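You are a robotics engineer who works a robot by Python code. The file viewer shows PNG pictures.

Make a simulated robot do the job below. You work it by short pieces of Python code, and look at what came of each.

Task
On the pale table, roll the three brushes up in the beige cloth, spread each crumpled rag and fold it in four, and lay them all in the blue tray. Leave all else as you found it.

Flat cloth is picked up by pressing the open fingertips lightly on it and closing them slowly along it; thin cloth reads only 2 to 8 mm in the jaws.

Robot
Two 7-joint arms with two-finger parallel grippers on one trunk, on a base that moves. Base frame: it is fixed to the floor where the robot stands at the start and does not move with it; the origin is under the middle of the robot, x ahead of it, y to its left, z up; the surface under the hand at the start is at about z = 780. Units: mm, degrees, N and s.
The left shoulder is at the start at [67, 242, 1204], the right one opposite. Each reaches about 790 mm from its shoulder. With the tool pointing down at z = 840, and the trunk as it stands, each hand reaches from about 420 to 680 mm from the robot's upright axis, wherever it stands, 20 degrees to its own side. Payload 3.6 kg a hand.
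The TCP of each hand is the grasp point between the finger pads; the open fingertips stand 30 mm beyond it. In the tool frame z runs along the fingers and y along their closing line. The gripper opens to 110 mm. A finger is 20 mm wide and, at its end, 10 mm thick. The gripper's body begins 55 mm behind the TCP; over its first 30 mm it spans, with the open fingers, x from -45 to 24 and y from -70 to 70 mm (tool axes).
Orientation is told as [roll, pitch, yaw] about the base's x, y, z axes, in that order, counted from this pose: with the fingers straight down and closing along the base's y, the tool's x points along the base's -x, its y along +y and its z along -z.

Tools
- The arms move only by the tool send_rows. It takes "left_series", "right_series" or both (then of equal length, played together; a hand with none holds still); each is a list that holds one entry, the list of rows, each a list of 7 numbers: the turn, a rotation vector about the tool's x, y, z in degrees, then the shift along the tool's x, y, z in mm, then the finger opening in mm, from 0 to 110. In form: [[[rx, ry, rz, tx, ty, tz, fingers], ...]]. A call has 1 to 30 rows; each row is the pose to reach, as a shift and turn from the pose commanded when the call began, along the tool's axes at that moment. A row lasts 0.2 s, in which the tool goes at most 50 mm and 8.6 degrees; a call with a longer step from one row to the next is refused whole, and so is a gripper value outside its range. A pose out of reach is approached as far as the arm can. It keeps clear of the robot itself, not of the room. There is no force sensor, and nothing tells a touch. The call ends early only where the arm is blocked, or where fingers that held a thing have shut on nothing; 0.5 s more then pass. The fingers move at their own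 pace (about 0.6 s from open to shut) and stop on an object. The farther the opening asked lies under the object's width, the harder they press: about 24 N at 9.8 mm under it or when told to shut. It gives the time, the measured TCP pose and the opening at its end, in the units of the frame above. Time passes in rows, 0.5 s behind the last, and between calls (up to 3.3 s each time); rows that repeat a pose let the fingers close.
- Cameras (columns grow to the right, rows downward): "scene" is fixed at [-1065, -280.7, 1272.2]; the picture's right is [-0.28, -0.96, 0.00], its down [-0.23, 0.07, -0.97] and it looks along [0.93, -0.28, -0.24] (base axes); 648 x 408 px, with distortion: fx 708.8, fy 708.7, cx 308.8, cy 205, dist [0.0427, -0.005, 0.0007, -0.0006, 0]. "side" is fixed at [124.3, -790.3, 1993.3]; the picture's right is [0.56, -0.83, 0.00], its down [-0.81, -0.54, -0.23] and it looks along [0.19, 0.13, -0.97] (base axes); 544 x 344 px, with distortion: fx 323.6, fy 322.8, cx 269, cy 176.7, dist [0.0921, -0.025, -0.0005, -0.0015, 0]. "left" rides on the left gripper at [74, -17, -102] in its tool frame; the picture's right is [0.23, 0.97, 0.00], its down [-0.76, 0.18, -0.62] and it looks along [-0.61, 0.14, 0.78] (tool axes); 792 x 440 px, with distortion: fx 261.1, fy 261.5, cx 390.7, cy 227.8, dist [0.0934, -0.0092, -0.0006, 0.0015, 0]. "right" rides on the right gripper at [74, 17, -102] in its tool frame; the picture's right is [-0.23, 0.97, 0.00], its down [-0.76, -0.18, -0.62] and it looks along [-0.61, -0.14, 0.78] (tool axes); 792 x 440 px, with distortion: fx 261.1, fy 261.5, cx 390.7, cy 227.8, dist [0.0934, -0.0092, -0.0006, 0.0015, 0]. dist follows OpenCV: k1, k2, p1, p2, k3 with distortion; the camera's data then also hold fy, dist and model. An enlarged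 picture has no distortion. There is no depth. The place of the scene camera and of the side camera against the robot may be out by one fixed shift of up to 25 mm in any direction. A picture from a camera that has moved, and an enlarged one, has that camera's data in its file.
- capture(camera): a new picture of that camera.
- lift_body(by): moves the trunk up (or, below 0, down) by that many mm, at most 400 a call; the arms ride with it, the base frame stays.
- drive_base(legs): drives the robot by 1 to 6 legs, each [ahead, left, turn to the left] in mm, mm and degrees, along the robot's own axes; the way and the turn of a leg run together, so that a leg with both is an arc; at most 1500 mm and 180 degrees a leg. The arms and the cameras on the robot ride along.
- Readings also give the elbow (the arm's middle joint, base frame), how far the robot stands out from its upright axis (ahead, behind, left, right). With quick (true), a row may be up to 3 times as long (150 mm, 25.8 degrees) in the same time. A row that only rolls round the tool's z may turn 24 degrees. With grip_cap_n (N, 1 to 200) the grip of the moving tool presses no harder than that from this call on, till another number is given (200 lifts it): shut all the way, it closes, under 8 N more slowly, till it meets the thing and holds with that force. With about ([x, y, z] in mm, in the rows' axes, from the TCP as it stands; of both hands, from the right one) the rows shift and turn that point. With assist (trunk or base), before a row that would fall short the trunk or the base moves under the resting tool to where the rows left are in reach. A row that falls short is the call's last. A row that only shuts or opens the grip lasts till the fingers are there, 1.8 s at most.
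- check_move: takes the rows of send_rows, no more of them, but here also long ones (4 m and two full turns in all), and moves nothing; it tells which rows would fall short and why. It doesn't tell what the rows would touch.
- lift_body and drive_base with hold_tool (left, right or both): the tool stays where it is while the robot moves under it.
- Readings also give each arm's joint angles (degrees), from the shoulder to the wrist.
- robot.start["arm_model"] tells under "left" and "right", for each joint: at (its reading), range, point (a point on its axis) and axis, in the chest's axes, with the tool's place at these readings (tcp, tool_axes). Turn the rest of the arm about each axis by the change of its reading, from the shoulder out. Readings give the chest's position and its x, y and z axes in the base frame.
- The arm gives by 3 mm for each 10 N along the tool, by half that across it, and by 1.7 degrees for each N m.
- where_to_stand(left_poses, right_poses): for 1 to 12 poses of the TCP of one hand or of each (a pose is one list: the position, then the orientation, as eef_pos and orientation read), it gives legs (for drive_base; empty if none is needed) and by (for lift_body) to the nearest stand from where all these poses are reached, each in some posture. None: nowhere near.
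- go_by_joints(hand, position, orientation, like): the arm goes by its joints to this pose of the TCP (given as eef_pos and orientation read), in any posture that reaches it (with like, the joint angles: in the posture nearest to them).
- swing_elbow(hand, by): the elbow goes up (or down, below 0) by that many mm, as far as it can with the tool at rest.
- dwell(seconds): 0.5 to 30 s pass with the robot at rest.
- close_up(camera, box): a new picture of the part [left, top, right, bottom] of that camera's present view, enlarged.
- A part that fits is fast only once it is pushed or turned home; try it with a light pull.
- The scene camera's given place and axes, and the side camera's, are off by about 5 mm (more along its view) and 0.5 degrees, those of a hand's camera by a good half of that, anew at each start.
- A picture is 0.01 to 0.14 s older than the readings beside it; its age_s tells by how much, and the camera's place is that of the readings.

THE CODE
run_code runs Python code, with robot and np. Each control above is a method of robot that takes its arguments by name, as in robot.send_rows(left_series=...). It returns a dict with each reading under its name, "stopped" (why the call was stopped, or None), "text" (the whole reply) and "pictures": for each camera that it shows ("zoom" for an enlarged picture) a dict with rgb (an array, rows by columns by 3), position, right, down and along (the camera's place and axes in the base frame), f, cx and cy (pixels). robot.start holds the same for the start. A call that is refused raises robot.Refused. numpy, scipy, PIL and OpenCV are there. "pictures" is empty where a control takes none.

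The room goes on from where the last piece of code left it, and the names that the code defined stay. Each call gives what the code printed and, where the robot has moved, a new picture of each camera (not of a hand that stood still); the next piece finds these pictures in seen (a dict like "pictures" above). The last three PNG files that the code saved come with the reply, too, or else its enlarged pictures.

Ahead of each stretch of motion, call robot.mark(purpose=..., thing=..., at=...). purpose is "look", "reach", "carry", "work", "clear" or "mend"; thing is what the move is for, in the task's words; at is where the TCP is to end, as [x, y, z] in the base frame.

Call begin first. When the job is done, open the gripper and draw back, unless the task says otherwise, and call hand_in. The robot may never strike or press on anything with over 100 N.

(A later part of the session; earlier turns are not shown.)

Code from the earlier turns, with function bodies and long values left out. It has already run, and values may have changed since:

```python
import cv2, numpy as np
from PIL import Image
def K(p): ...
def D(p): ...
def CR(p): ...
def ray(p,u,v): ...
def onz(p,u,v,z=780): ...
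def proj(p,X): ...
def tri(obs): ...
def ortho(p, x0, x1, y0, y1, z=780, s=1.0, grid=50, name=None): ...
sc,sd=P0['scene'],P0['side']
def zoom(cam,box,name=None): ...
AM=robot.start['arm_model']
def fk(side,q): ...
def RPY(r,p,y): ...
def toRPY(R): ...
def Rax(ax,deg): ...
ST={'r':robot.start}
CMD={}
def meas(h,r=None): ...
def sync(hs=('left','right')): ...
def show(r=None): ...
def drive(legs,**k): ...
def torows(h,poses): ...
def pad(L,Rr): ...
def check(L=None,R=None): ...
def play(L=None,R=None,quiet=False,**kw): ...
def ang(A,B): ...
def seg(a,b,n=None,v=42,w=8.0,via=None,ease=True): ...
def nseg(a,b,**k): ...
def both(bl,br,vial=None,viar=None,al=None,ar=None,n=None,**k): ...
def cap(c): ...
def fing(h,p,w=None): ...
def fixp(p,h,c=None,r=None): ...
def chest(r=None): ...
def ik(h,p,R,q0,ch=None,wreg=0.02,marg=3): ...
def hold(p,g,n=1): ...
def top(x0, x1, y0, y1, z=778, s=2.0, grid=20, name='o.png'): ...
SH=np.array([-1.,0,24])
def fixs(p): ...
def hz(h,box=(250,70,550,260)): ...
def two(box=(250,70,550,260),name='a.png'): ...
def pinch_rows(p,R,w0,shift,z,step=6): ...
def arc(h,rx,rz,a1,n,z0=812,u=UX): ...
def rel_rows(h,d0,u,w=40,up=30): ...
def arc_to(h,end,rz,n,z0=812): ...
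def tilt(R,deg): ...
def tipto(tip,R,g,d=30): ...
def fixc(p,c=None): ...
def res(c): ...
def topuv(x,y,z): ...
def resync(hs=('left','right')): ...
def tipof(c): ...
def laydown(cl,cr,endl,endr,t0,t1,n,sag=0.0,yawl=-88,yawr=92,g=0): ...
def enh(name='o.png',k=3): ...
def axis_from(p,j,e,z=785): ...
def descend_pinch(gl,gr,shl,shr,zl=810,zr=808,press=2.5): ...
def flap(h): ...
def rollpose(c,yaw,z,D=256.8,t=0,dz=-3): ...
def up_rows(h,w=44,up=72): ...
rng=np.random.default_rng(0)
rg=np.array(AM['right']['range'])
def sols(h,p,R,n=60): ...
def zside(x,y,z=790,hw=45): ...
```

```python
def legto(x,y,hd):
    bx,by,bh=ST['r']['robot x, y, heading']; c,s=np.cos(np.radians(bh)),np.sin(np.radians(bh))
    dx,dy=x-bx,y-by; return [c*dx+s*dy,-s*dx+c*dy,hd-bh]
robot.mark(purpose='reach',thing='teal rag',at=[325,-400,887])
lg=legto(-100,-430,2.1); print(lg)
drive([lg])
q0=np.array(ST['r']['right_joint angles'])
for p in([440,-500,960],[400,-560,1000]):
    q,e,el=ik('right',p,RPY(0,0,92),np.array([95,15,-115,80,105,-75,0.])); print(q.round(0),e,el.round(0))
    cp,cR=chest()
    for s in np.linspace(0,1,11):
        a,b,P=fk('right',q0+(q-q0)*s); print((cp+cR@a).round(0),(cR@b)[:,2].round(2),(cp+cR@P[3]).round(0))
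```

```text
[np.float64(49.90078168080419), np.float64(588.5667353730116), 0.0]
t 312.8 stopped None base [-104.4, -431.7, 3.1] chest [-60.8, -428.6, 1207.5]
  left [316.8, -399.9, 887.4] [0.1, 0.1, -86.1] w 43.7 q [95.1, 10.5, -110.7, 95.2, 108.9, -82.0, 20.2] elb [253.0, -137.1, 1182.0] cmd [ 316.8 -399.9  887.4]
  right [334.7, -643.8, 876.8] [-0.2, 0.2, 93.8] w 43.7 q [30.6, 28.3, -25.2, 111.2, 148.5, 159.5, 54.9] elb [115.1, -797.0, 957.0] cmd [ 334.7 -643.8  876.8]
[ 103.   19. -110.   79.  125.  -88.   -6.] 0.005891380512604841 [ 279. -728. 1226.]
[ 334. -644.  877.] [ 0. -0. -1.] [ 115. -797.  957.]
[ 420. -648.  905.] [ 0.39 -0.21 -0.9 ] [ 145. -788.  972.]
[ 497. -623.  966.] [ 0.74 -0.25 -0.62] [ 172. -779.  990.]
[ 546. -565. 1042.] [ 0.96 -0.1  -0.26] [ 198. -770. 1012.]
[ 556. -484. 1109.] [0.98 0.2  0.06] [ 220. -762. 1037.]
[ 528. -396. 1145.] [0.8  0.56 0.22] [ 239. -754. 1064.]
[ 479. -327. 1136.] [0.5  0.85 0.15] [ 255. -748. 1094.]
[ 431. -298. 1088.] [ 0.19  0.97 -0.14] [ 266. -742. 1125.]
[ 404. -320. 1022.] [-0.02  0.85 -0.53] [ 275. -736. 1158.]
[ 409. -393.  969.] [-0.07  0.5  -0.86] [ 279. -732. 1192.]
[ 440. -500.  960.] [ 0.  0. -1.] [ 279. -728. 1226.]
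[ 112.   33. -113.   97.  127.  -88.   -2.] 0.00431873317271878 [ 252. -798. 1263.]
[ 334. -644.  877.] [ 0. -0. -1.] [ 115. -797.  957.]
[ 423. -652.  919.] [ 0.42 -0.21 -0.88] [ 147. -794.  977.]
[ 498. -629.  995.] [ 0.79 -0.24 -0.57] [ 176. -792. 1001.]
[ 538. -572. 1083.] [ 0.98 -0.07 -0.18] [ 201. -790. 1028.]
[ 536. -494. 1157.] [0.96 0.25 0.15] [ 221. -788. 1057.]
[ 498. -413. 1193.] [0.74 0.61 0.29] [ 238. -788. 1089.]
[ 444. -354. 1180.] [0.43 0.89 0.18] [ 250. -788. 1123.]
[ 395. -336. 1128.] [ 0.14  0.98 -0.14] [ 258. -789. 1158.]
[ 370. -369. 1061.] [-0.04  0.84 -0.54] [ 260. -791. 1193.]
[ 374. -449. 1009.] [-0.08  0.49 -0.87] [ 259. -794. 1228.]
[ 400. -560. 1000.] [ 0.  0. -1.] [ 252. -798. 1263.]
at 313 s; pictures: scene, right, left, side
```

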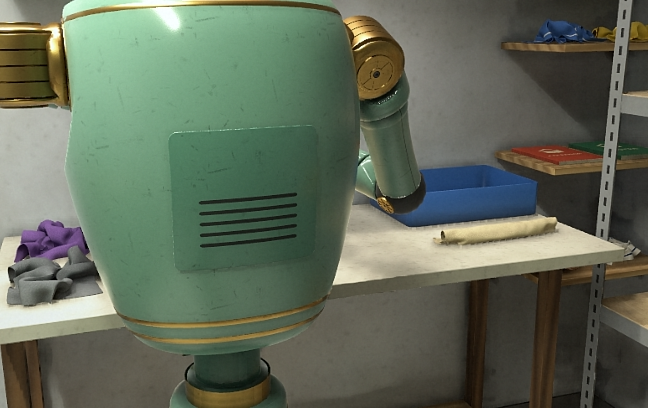

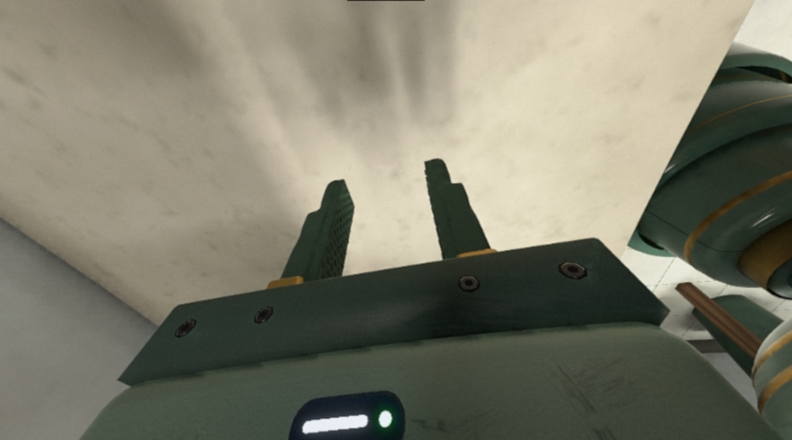

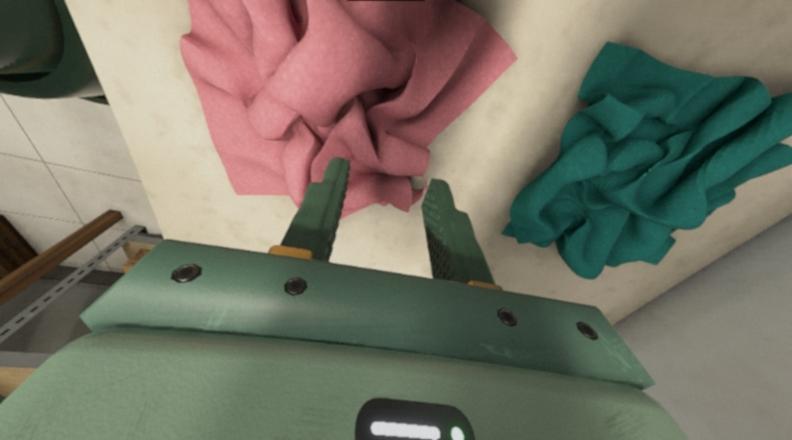

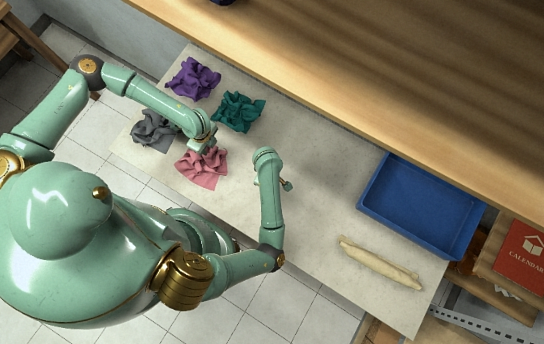

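```python
resync(['left','right'])
robot.mark(purpose='reach',thing='teal rag',at=[432,-312,868])
gl=[np.array([432,-312,868.]),RPY(0,0,-88),32]
play(seg(CMD['left'],gl,via=[[380,-350,895]]),None,quiet=True)
q,e,el=ik('right',[390,-640,930],RPY(0,0,92),np.array([100,20,-112,85,115,-82,0.])); print(q.round(0),e)
robot.mark(purpose='reach',thing='teal rag',at=[390,-640,930])
try:
    r=robot.go_by_joints(hand='right',position=[390,-640,930],orientation=[0,0,92],like=[float(x) for x in q]); ST['r']=r; sync(['right']); print(r['text'])
except robot.Refused as e: print('refused',e)
show()
```

```text
[ 103.   45. -113.  101.  114.  -83.  -10.] 0.004983746968689453
t: 319.3
left_eef_pos: [431.9, -311.3, 868.0]
left_orientation: [0.1, -0.2, -87.8]
left_grip_width: 33.5
left_joint angles: [89.3, 15.7, -105.2, 70.7, 112.3, -83.9, -10.5]
left_elbow: [244.2, -110.8, 1153.0]
right_eef_pos: [389.8, -640.3, 929.9]
right_orientation: [0.0, 0.1, 92.0]
right_grip_width: 43.7
right_joint angles: [102.2, 45.4, -111.9, 101.2, 114.1, -84.6, -9.0]
right_elbow: [222.0, -857.1, 1214.0]
trunk travel left (down, up): [-321.0, 442.0]
robot x, y, heading: [-104.4, -432.0, 3.1]
stands out: [600.0, 310.0, 370.0, 520.0]
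chest position: [-60.7, -428.1, 1207.1]
chest axes: [[0.9898, 0.0577, -0.1303], [-0.0582, 0.9983, 0.0], [0.1301, 0.0076, 0.9915]]
t 319.3 stopped None base [-104.4, -432.0, 3.1] chest [-60.7, -428.1, 1207.1]
  left [431.9, -311.3, 868.0] [0.1, -0.2, -87.8] w 33.5 q [89.3, 15.7, -105.2, 70.7, 112.3, -83.9, -10.5] elb [244.2, -110.8, 1153.0] cmd [ 432. -312.  868.]
  right [389.8, -640.3, 929.9] [0.0, 0.1, 92.0] w 43.7 q [102.2, 45.4, -111.9, 101.2, 114.1, -84.6, -9.0] elb [222.0, -857.1, 1214.0] cmd [ 389.8 -640.3  929.9]
at 319 s; pictures: scene, right, left, side
```

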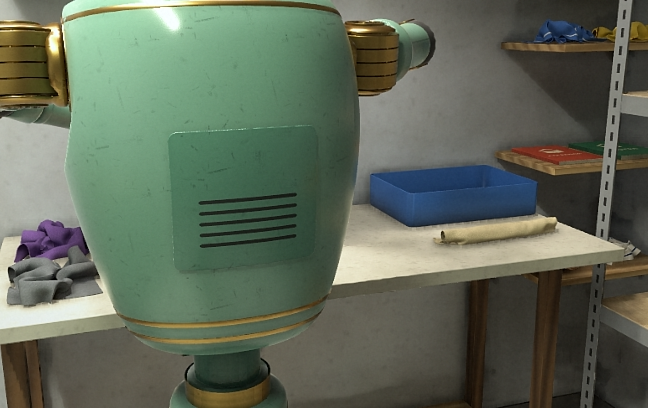

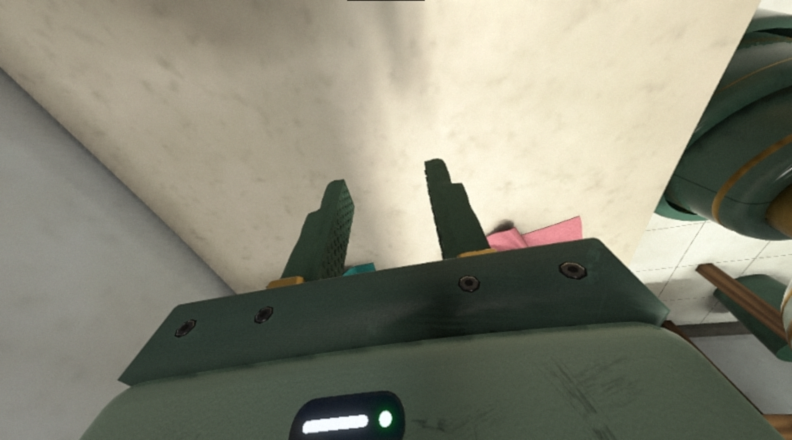

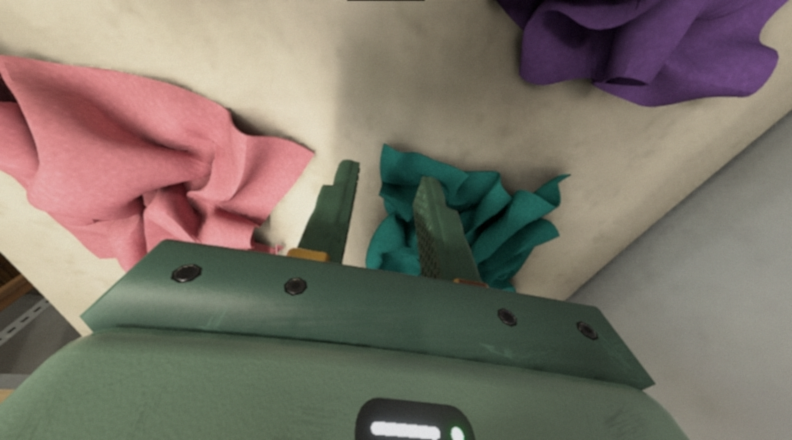

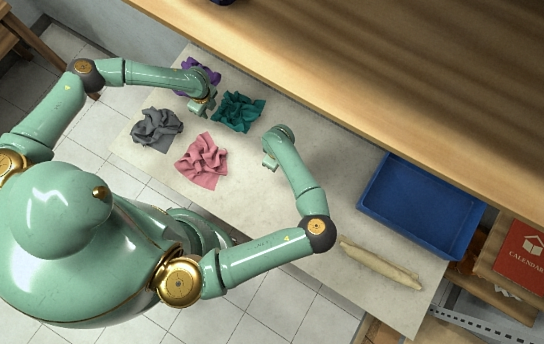

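```python
resync(['right'])
robot.mark(purpose='reach',thing='teal rag',at=[460,-472,866])
gr=[np.array([460,-472,866.]),RPY(0,0,92),32]
R=seg(CMD['right'],gr,via=[[450,-510,915]])
play(None,R)
a,b=two((280,90,520,270))
ST['tl']=zside(505,-385,hw=50); ortho(ST['tl'],400,620,-490,-280,z=785,s=4,grid=20,name='o.png')
```

```text
t 320.9 stopped None base [-104.4, -432.0, 3.1] chest [-60.6, -427.7, 1206.9]
  left [432.0, -311.3, 867.8] [0.1, -0.2, -87.8] w 33.5 q [89.3, 15.7, -105.2, 70.7, 112.3, -83.9, -10.5] elb [244.2, -110.8, 1153.0] cmd [ 432. -312.  868.]
  right [460.2, -471.4, 866.0] [0.2, -0.1, 91.9] w 32.4 q [89.5, 10.2, -106.8, 61.3, 115.9, -83.3, -12.7] elb [280.9, -678.0, 1152.9] cmd [ 460. -472.  866.]
at 321 s; pictures: scene, right, side, a.png, o.png
```

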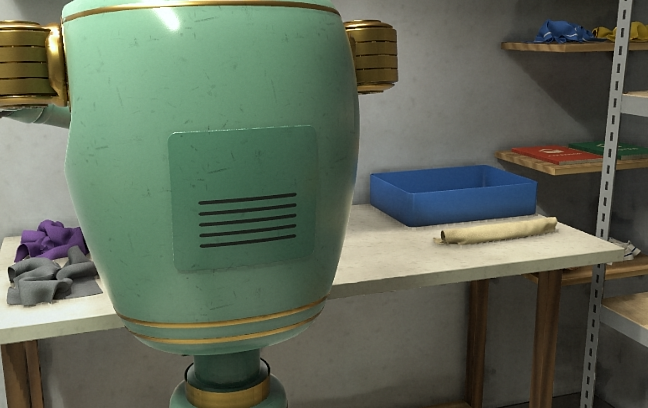

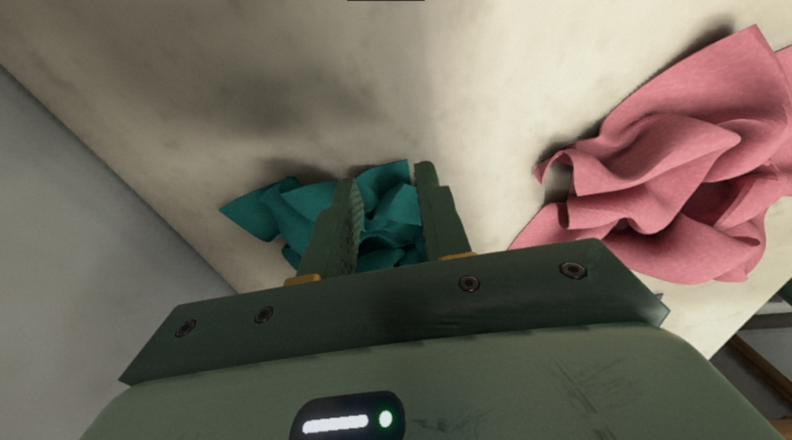

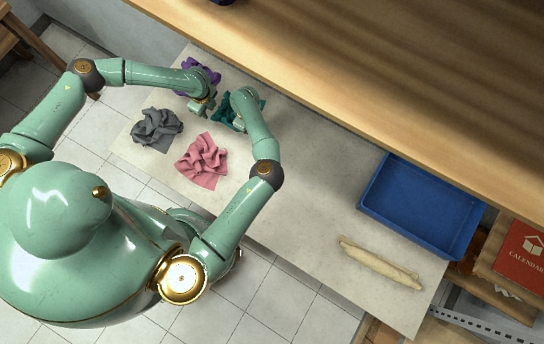

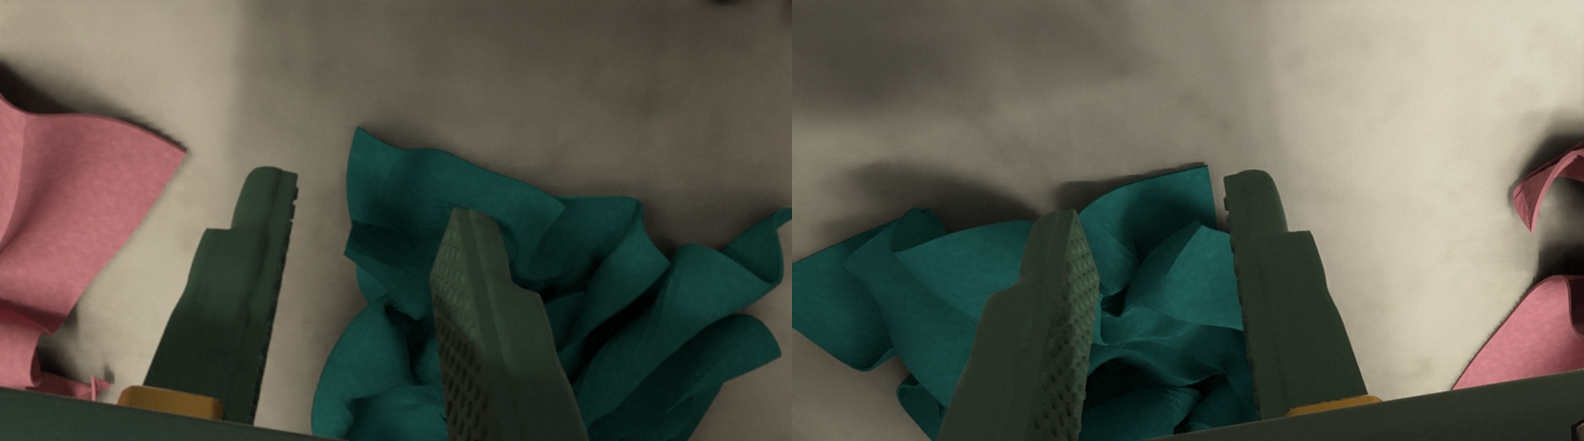

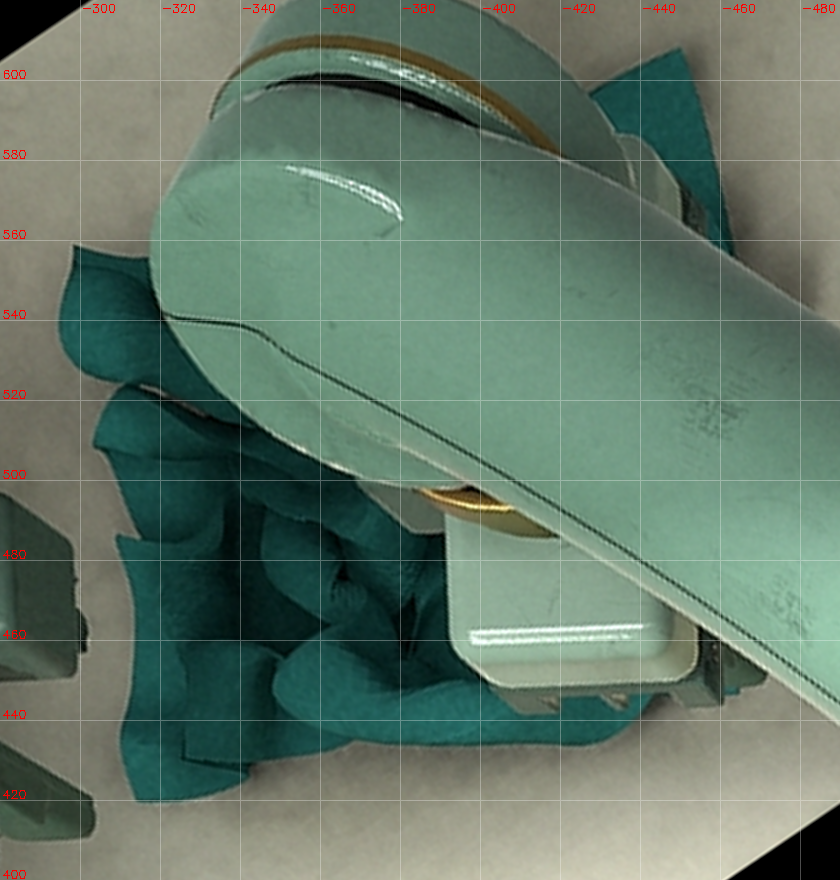

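```python
a,b=ST['zl'],ST['zr']
def pt(x,y,z=785): return (ST['p4'],*proj(ST['p4'],[[x,y,z]])[0])
print('L corner',onz(a,359,128,781), tri([(a,359,128),pt(420,-314)]))
print('L edge fold',tri([(a,565,205),pt(486,-309.5)]))
print('L edge mid',tri([(a,435,149),pt(438,-310)]))
print('L loop',tri([(a,346,253),pt(430,-327)]))
print('R corner',onz(b,1208-792,166,781), tri([(b,1208-792,166),pt(446.5,-464.5)]))
print('R overhang',tri([(b,1200-792,226),pt(457,-450)]))
print('R edge',tri([(b,1088-792,205),pt(490,-458)]))
```

```text
L corner [ 429.48306742 -309.9705362   781.        ] (array([ 426.13568813, -310.85940486,  775.94731982]), [3.8, 3.8])
L edge fold (array([ 487.95349207, -311.60289543,  793.66865693]), [4.4, 4.4])
L edge mid (array([ 445.76985673, -308.64649041,  782.17177808]), [6.8, 6.8])
L loop (array([ 428.80090388, -335.65277644,  806.59087794]), [4.2, 4.2])
R corner [ 447.65059371 -460.06979252  781.        ] (array([ 446.86402974, -463.83288758,  786.69768355]), [1.3, 1.3])
R overhang (array([ 451.44807911, -455.78359032,  807.37111939]), [0.9, 0.9])
R edge (array([ 483.83210879, -462.90183407,  800.04515659]), [1.6, 1.6])
at 321 s; pictures: none, as the robot has not moved
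```

```python
robot.mark(purpose='reach',thing='teal rag',at=[447,-316,811])
gl=[np.array([447,-316,810.]),RPY(0,0,-88),28]; gr=[np.array([465,-457,809.]),RPY(0,0,92),24]
L,R=both([gl[0]+[0,0,14],gl[1],28],[np.array([465,-471,822.]),gr[1],24],n=3)
play(L,R,quiet=True)
descend_pinch(gl,gr,[0,0,0],[0,0,0],zl=810,zr=809)
a,b=two((280,90,520,270))
```

```text
left touch 814.1 cmd 810.0
right touch 809.3 cmd 809.0
t 330.5 stopped None base [-104.4, -432.0, 3.1] chest [-62.1, -428.0, 1207.7]
  left [447.2, -315.8, 814.2] [0.0, 0.1, -87.8] w 2.4 q [81.8, 9.4, -103.9, 55.9, 108.7, -80.3, -19.0] elb [241.0, -145.1, 1115.0] cmd [ 447.  -316.   811.6]
  right [465.1, -456.1, 808.5] [-0.1, -0.3, 91.8] w 0.0 q [82.0, 2.7, -107.4, 46.3, 113.2, -78.1, -20.7] elb [270.0, -637.9, 1114.0] cmd [ 465. -457.  806.]
at 331 s; pictures: scene, right, left, side, a.png
```

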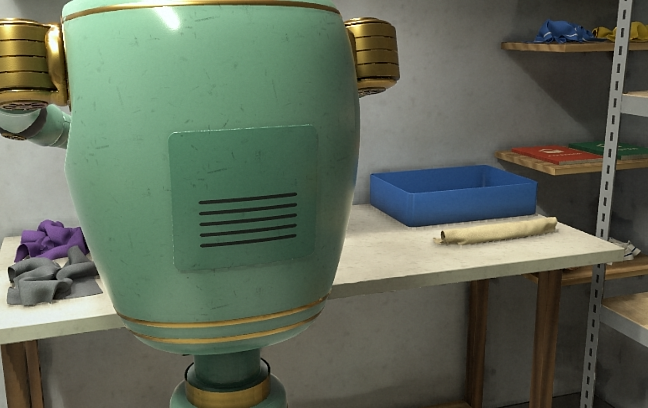

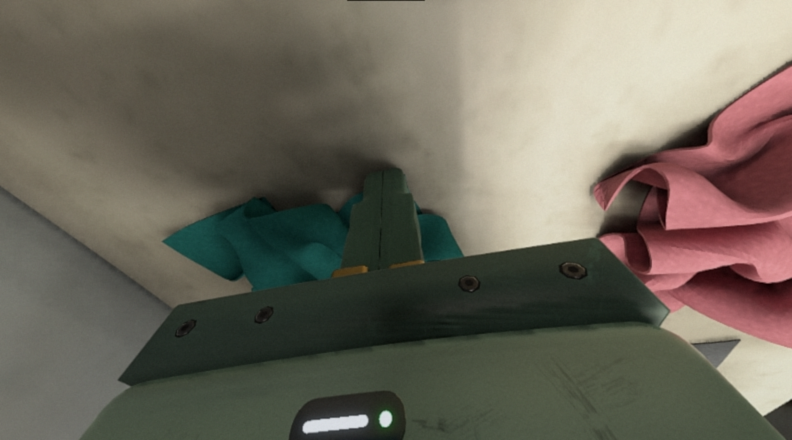

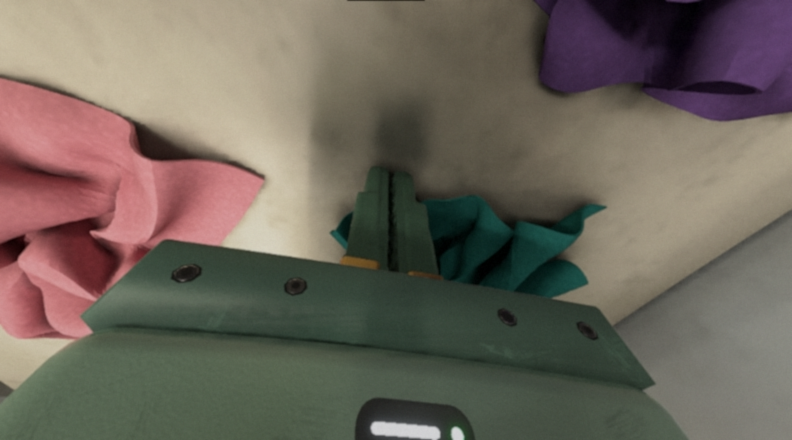

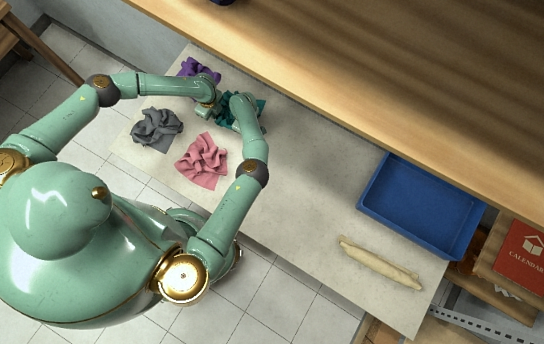

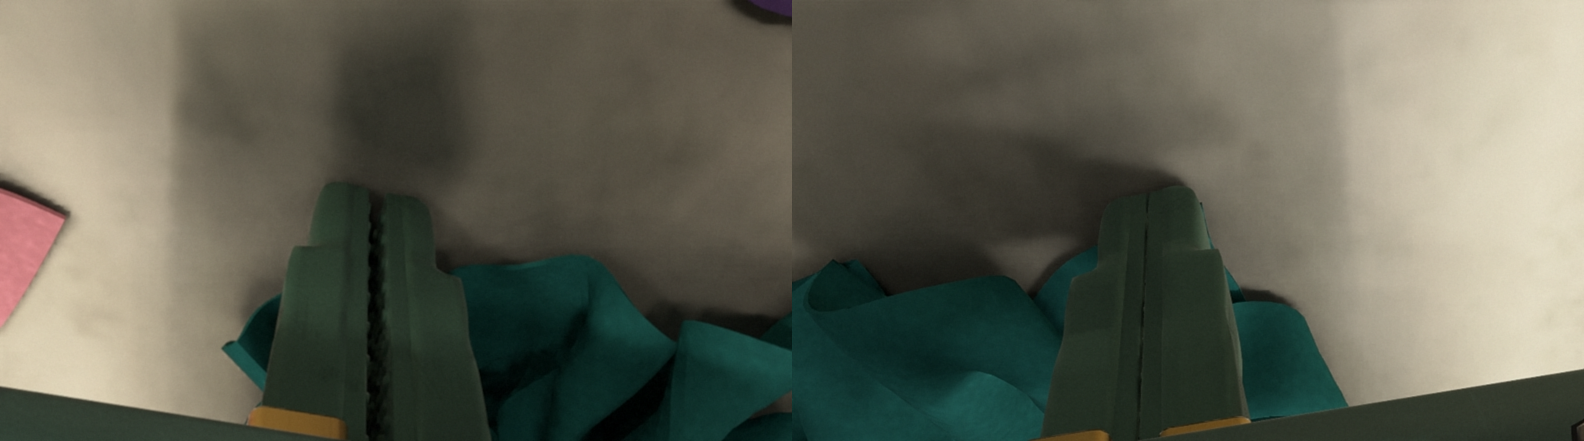

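```python
robot.mark(purpose='mend',thing='teal rag',at=[463,-464,842])
p,R_,_=CMD['right']
R=[[np.array([465,-460,818.]),R_,4],[np.array([464,-464,832.]),R_,18],[np.array([463,-466,845.]),R_,34]]
play(None,R)
a,b=two((280,90,520,270))
```

```text
t 331.5 stopped None base [-104.4, -432.0, 3.1] chest [-61.8, -428.1, 1207.7]
  left [447.3, -315.8, 814.2] [0.0, 0.1, -87.8] w 2.4 q [81.8, 9.4, -103.9, 56.0, 108.8, -80.4, -19.0] elb [241.0, -145.1, 1115.0] cmd [ 447.  -316.   811.6]
  right [462.3, -465.9, 845.4] [-0.2, -0.3, 91.8] w 34.0 q [86.7, 8.0, -106.8, 56.8, 114.1, -81.2, -15.1] elb [278.0, -666.1, 1139.0] cmd [ 463. -466.  845.]
at 332 s; pictures: scene, right, side, a.png
```

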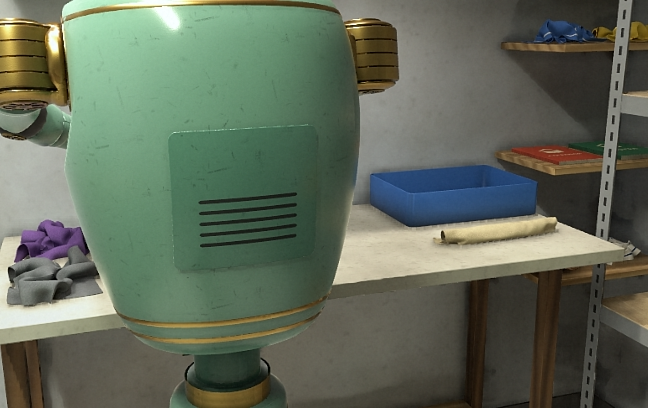

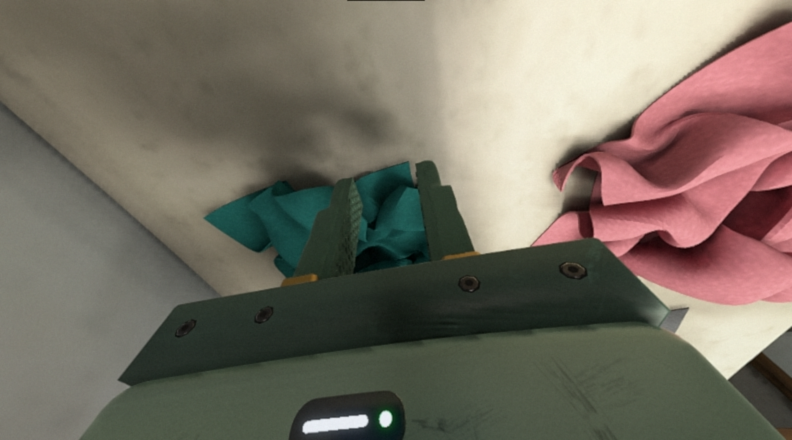

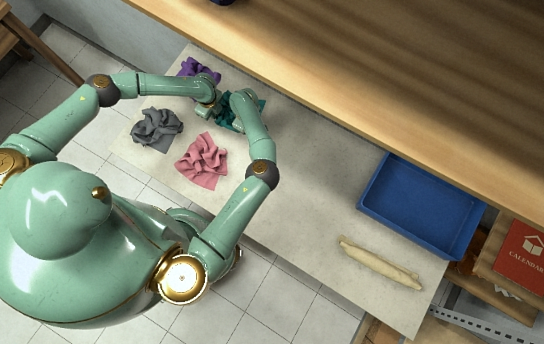

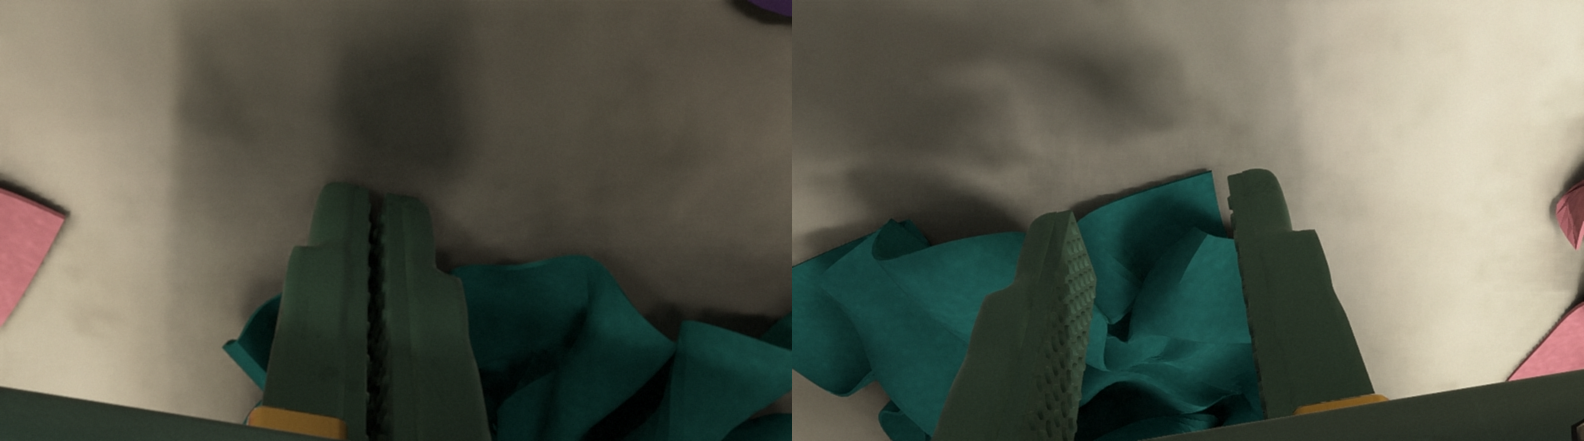

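```python
b=ST['zr']
print('corner',onz(b,1210-792,171,780),onz(b,1210-792,171,783))
print('edge',onz(b,1130-792,196,786),onz(b,1080-792,215,795))
print('overhang',onz(b,1200-792,229,807))
# where the fingertips project
p,R_=meas('right')[:2]
for sx in(-10,10):
    for sy in(-17,17):
        P=p+R_@np.array([sx,sy,30]); print(P.round(0),proj(b,[P]).round(0)+[792,0])
z=hz('right',(340,140,440,230)); Image.fromarray(z['rgb']).save('b.png')
```

```text
corner [ 449.7756098  -461.55206582  780.        ] [ 449.70971876 -462.95409508  783.        ]
edge [ 471.85826015 -461.41580832  786.        ] [ 484.36205575 -463.03548478  795.        ]
overhang [ 453.85929616 -459.79898455  807.        ]
[ 479. -455.  816.] [[1101.  281.]]
[ 445. -456.  815.] [[1241.  254.]]
[ 480. -475.  815.] [[1075.  208.]]
[ 446. -476.  815.] [[1226.  176.]]
at 332 s; pictures: b.png
```

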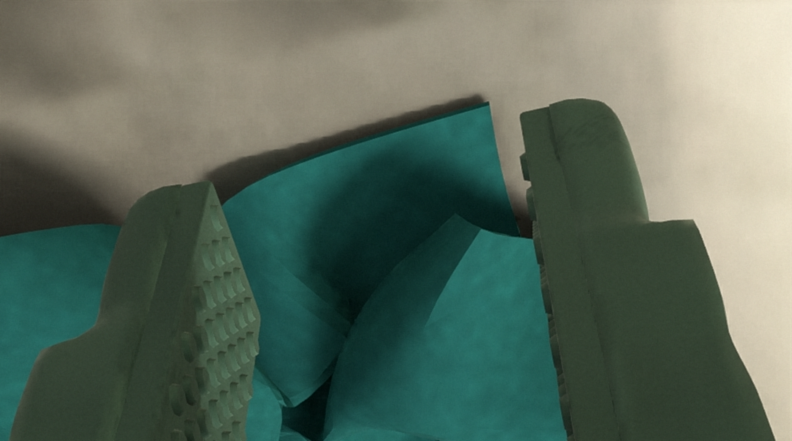

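```python
robot.mark(purpose='work',thing='teal rag',at=[445,-285,950])
gl=[np.array([445,-285,950.]),CMD['left'][1],0]
L=seg(CMD['left'],gl,via=[[447,-316,880]],v=30)
play(L,None)
a,b=two((250,70,550,280))
```

```text
t 333.1 stopped None base [-104.4, -432.0, 3.1] chest [-60.7, -427.7, 1206.8]
  left [445.4, -284.2, 949.9] [0.0, 0.0, -87.8] w 2.4 q [97.5, 20.3, -102.5, 74.2, 121.3, -93.3, -9.8] elb [242.0, -86.0, 1198.0] cmd [ 445. -285.  950.]
  right [463.2, -465.9, 845.5] [-0.1, -0.3, 91.8] w 34.0 q [86.9, 8.0, -106.8, 56.8, 114.3, -81.4, -15.1] elb [279.0, -665.9, 1139.0] cmd [ 463. -466.  845.]
at 334 s; pictures: scene, left, side, a.png
```

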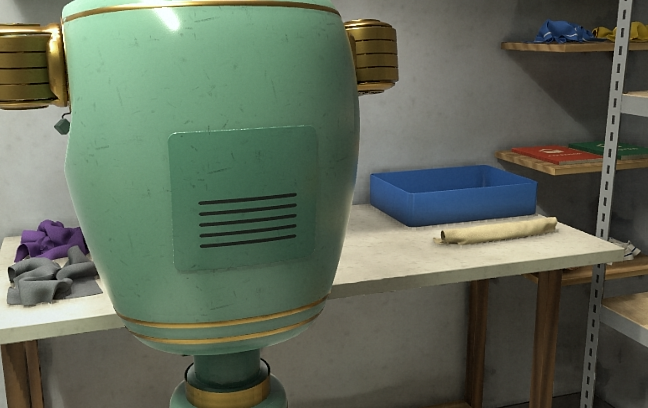

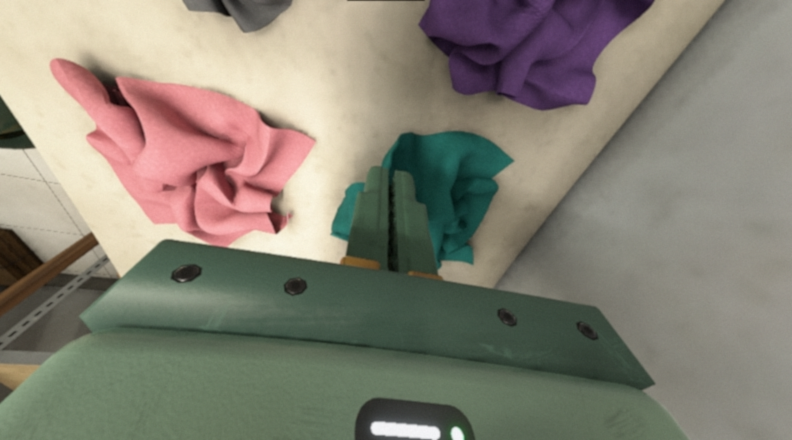

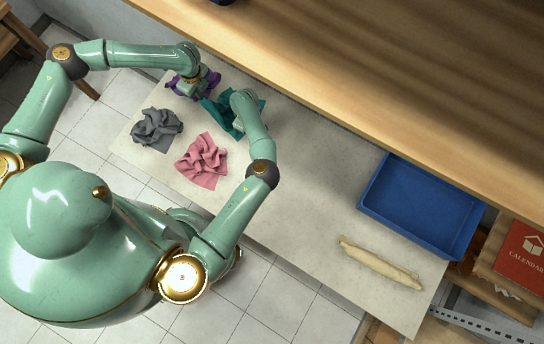

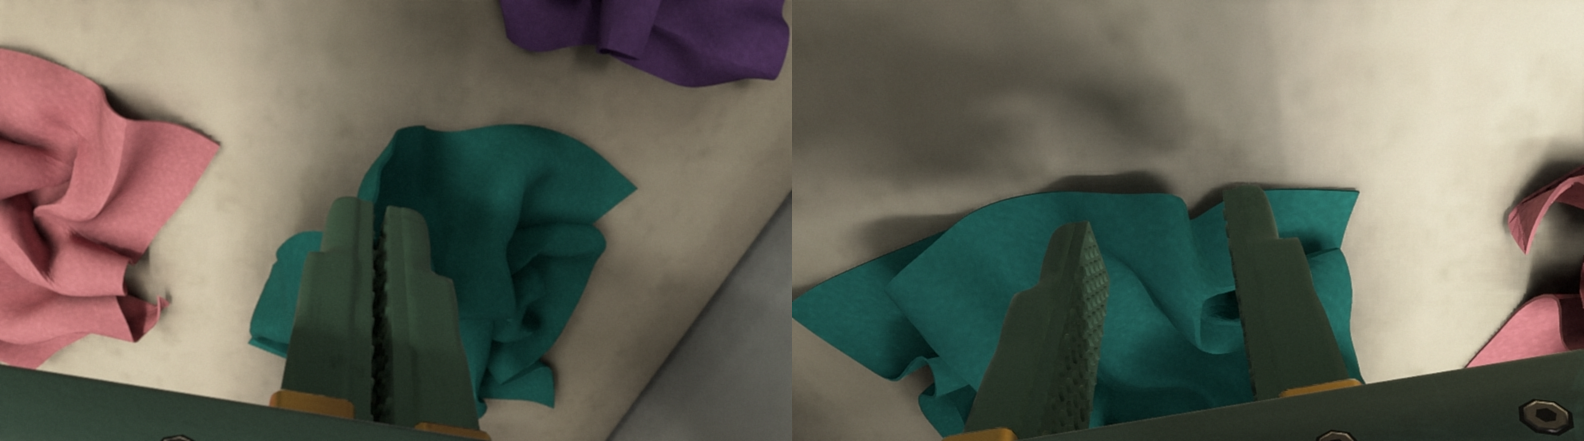

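```python
z=hz('right',(400,130,520,240)); Image.fromarray(z['rgb']).save('b.png'); ST['z']=z
ST['tl']=zside(450,-420,hw=45); ortho(ST['tl'],360,560,-500,-300,z=782,s=4,grid=20,name='o.png')
b=ST['zr']
for u,v,zz in[(1358,190,781),(1270,189,781),(1342,247,781),(1200,212,785),(1360,380,800)]: print(onz(b,u-792,v,zz).round(0))
```

```text
[ 404. -452.  781.]
[ 431. -457.  781.]
[ 409. -432.  781.]
[ 454. -456.  785.]
[ 407. -387.  800.]
at 334 s; pictures: b.png, o.png
```

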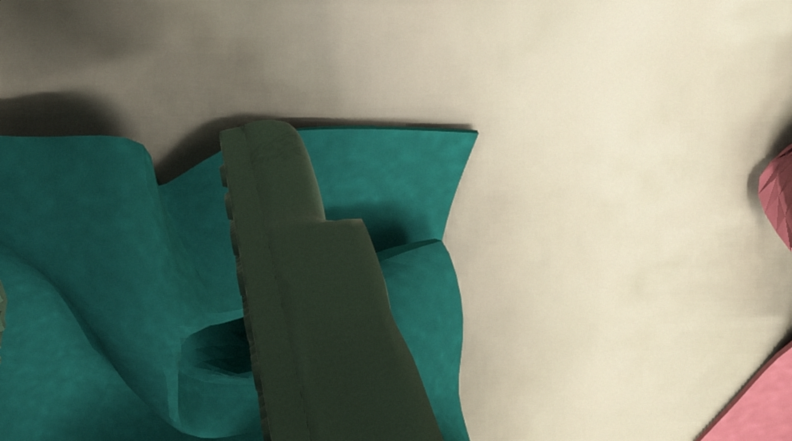

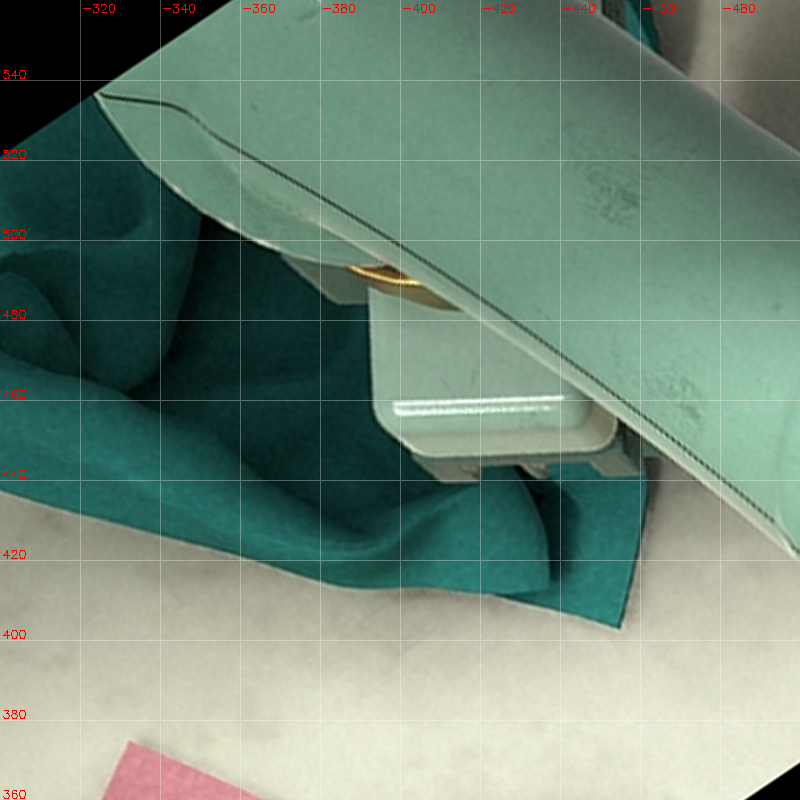

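```python
print(tri([(ST['z'],440,240),(ST['tl'],*proj(ST['tl'],[[412,-437,782]])[0])]))
robot.mark(purpose='reach',thing='teal rag',at=[420,-452,838])
gl=[np.array([445,-285,985.]),CMD['left'][1],0]; gr=[np.array([420,-455,840.]),RPY(0,0,96),32]
L,R=both(gl,gr,n=3)
play(L,R)
z=hz('right',(320,110,480,240)); Image.fromarray(z['rgb']).save('b.png'); ST['z']=z
```

```text
(array([ 411.17147906, -437.94137188,  789.28912887]), [1.4, 1.4])
t 334.6 stopped None base [-104.4, -432.0, 3.1] chest [-60.9, -427.7, 1207.6]
  left [444.7, -284.6, 984.8] [0.1, 0.1, -87.8] w 2.4 q [101.8, 20.6, -103.1, 75.3, 125.9, -95.8, -8.6] elb [240.2, -84.9, 1222.0] cmd [ 445. -285.  985.]
  right [419.8, -455.1, 840.3] [-0.3, -0.2, 95.9] w 30.8 q [88.4, 10.8, -110.4, 70.4, 110.6, -77.9, -9.1] elb [280.2, -682.1, 1147.0] cmd [ 420. -455.  840.]
at 335 s; pictures: scene, right, left, side, b.png
```

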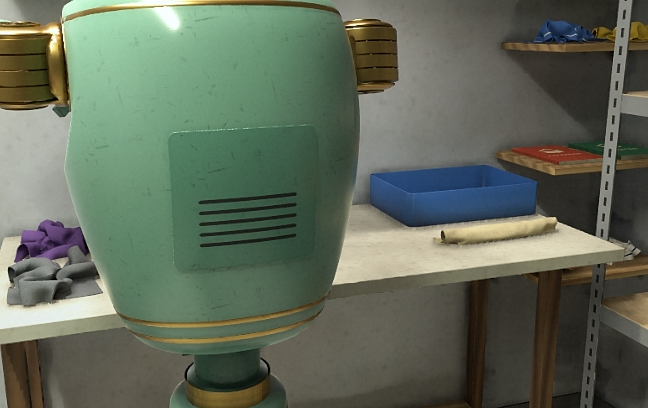

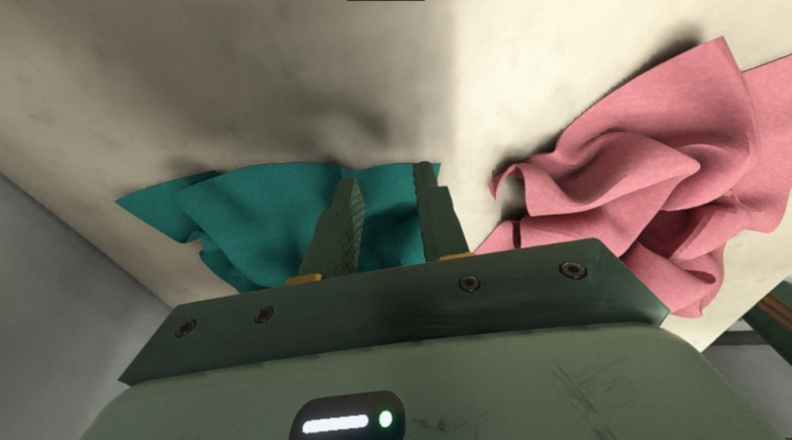

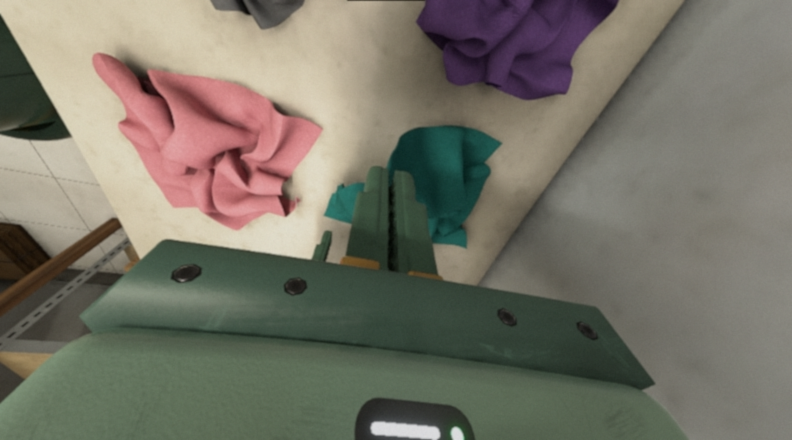

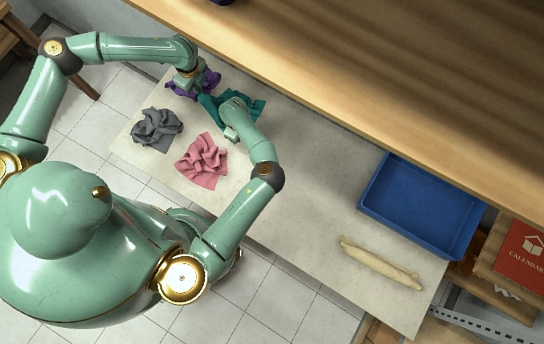

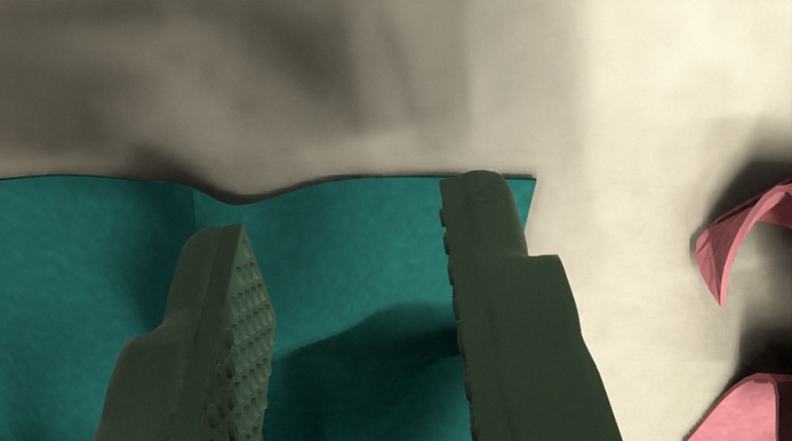

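```python
z=ST['z']
c=onz(z,537,179,781); e=onz(z,340,180,783); print(c,e)
d=(e-c); d[2]=0; d/=np.linalg.norm(d); n=np.array([-d[1],d[0],0]); yaw=90+np.degrees(np.arctan2(d[1],d[0])); print(d,yaw)
yaw=float(np.clip(yaw,80,100))
ctr=c+d*(6+14)+n*13; print(ctr)
robot.mark(purpose='reach',thing='teal rag',at=[float(ctr[0]),float(ctr[1]),808])
gr=[ctr.copy(),RPY(0,0,yaw),28]
descend_pinch(None,gr,None,[0,0,0],zr=807)
a,b=two((280,90,520,270))
```

```text
[ 386.51984407 -450.56960408  781.        ] [ 423.54551291 -455.87334869  783.        ]
[ 0.98989566 -0.14179768  0.        ] 81.84811664021552
[ 408.16112706 -440.536914    781.        ]
right touch 809.3 cmd 807.0
t 338.7 stopped None base [-104.4, -432.0, 3.1] chest [-61.4, -427.9, 1207.8]
  left [444.3, -284.7, 984.6] [0.1, 0.1, -87.9] w 2.4 q [101.8, 20.6, -103.1, 75.3, 125.8, -95.8, -8.6] elb [240.2, -84.9, 1222.0] cmd [ 445. -285.  985.]
  right [408.4, -439.8, 809.3] [0.2, -0.2, 81.5] w 1.9 q [85.2, 7.2, -112.1, 66.5, 108.9, -74.9, 4.9] elb [275.9, -663.1, 1128.0] cmd [ 408.2 -440.5  806.8]
at 339 s; pictures: scene, right, side, a.png
```

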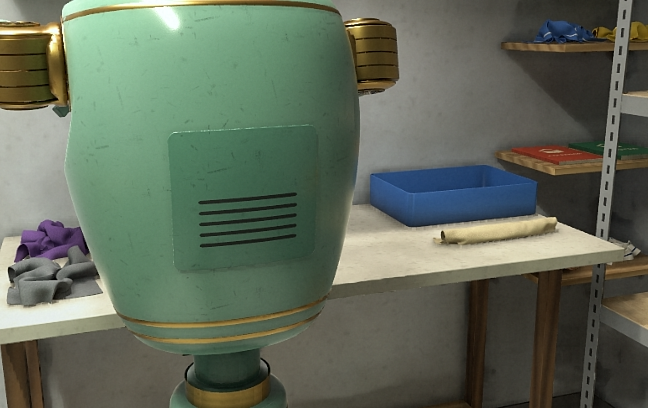

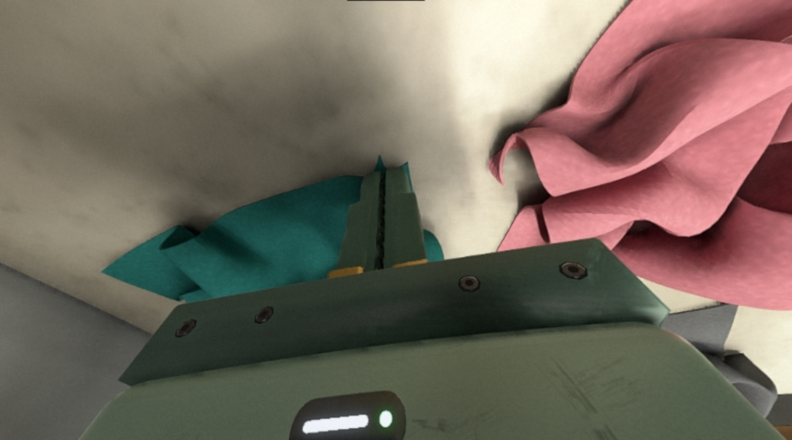

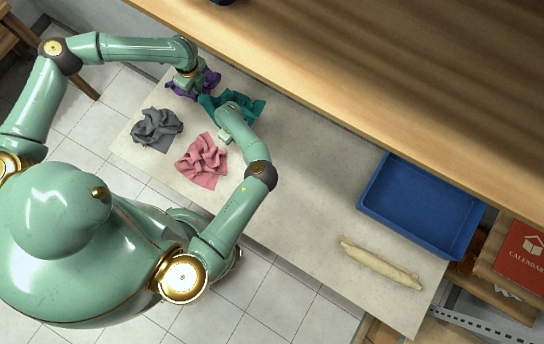

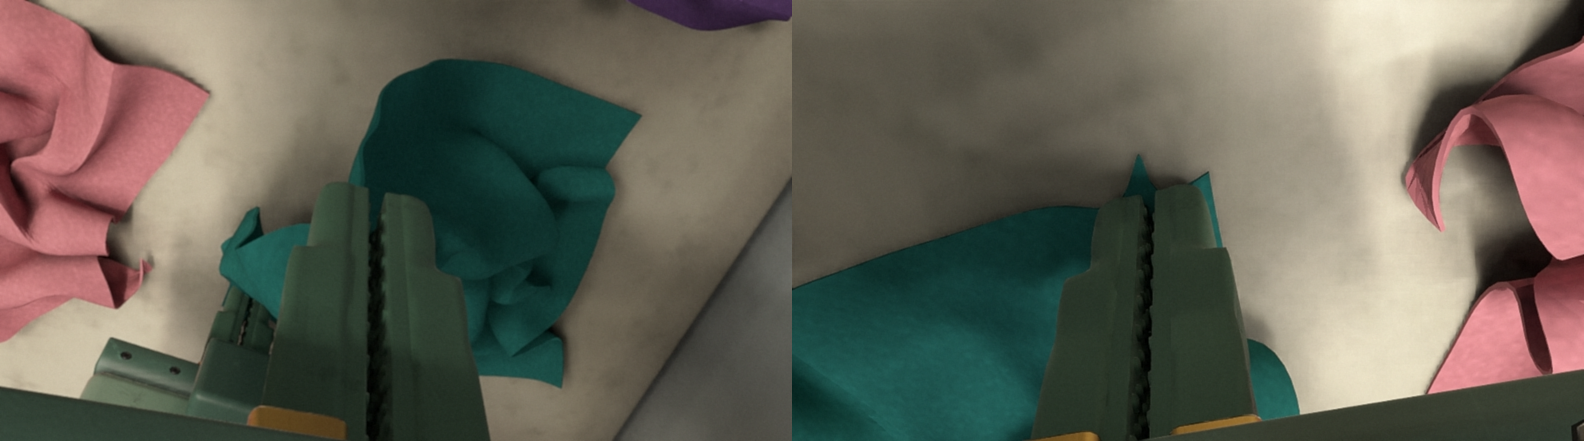

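```python
robot.mark(purpose='work',thing='teal rag',at=[440,-320,1140])
gl=tipto([455,-320,1115],tilt(RPY(0,0,-88),-20),0); gr=tipto([464,-565,1115],tilt(RPY(0,0,92),-20),0)
L,R=both(gl,gr,vial=[[445,-290,1060]],viar=[[415,-470,1000]],v=45)
print([round(np.linalg.norm(tipof(a)-tipof(b))) for a,b in zip(L,R)])
r=check(L,R)
```

```text
[232, 221, 213, 208, 206, 209, 215, 224, 237, 245]
every row is in reach
at 339 s; pictures: scene, side
```

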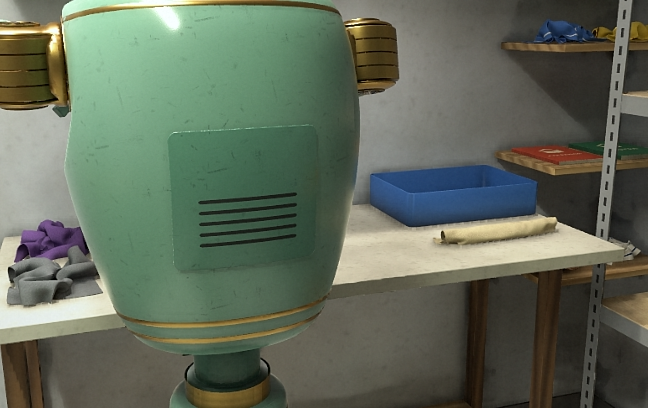

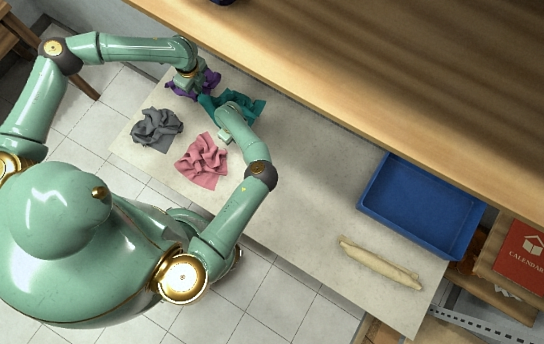

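```python
play(L,R)
a,b=two((200,60,600,280))
top(300,600,-640,-240,z=1080,s=2,grid=50)
```

```text
t 341.9 stopped None base [-104.4, -432.0, 3.1] chest [-60.8, -428.0, 1207.1]
  left [444.7, -320.0, 1143.1] [19.9, -0.2, -87.8] w 2.4 q [119.2, 21.7, -98.8, 88.5, 121.9, -97.7, 5.3] elb [218.8, -81.0, 1312.0] cmd [ 444.7 -320.3 1143.2]
  right [454.1, -565.4, 1143.7] [-19.8, 0.0, 91.7] w 1.9 q [124.2, 34.7, -105.3, 96.1, 122.5, -94.1, 0.0] elb [228.2, -808.1, 1320.9] cmd [ 453.7 -565.3 1143.2]
at 343 s; pictures: scene, right, left, side, a.png, o.png
```

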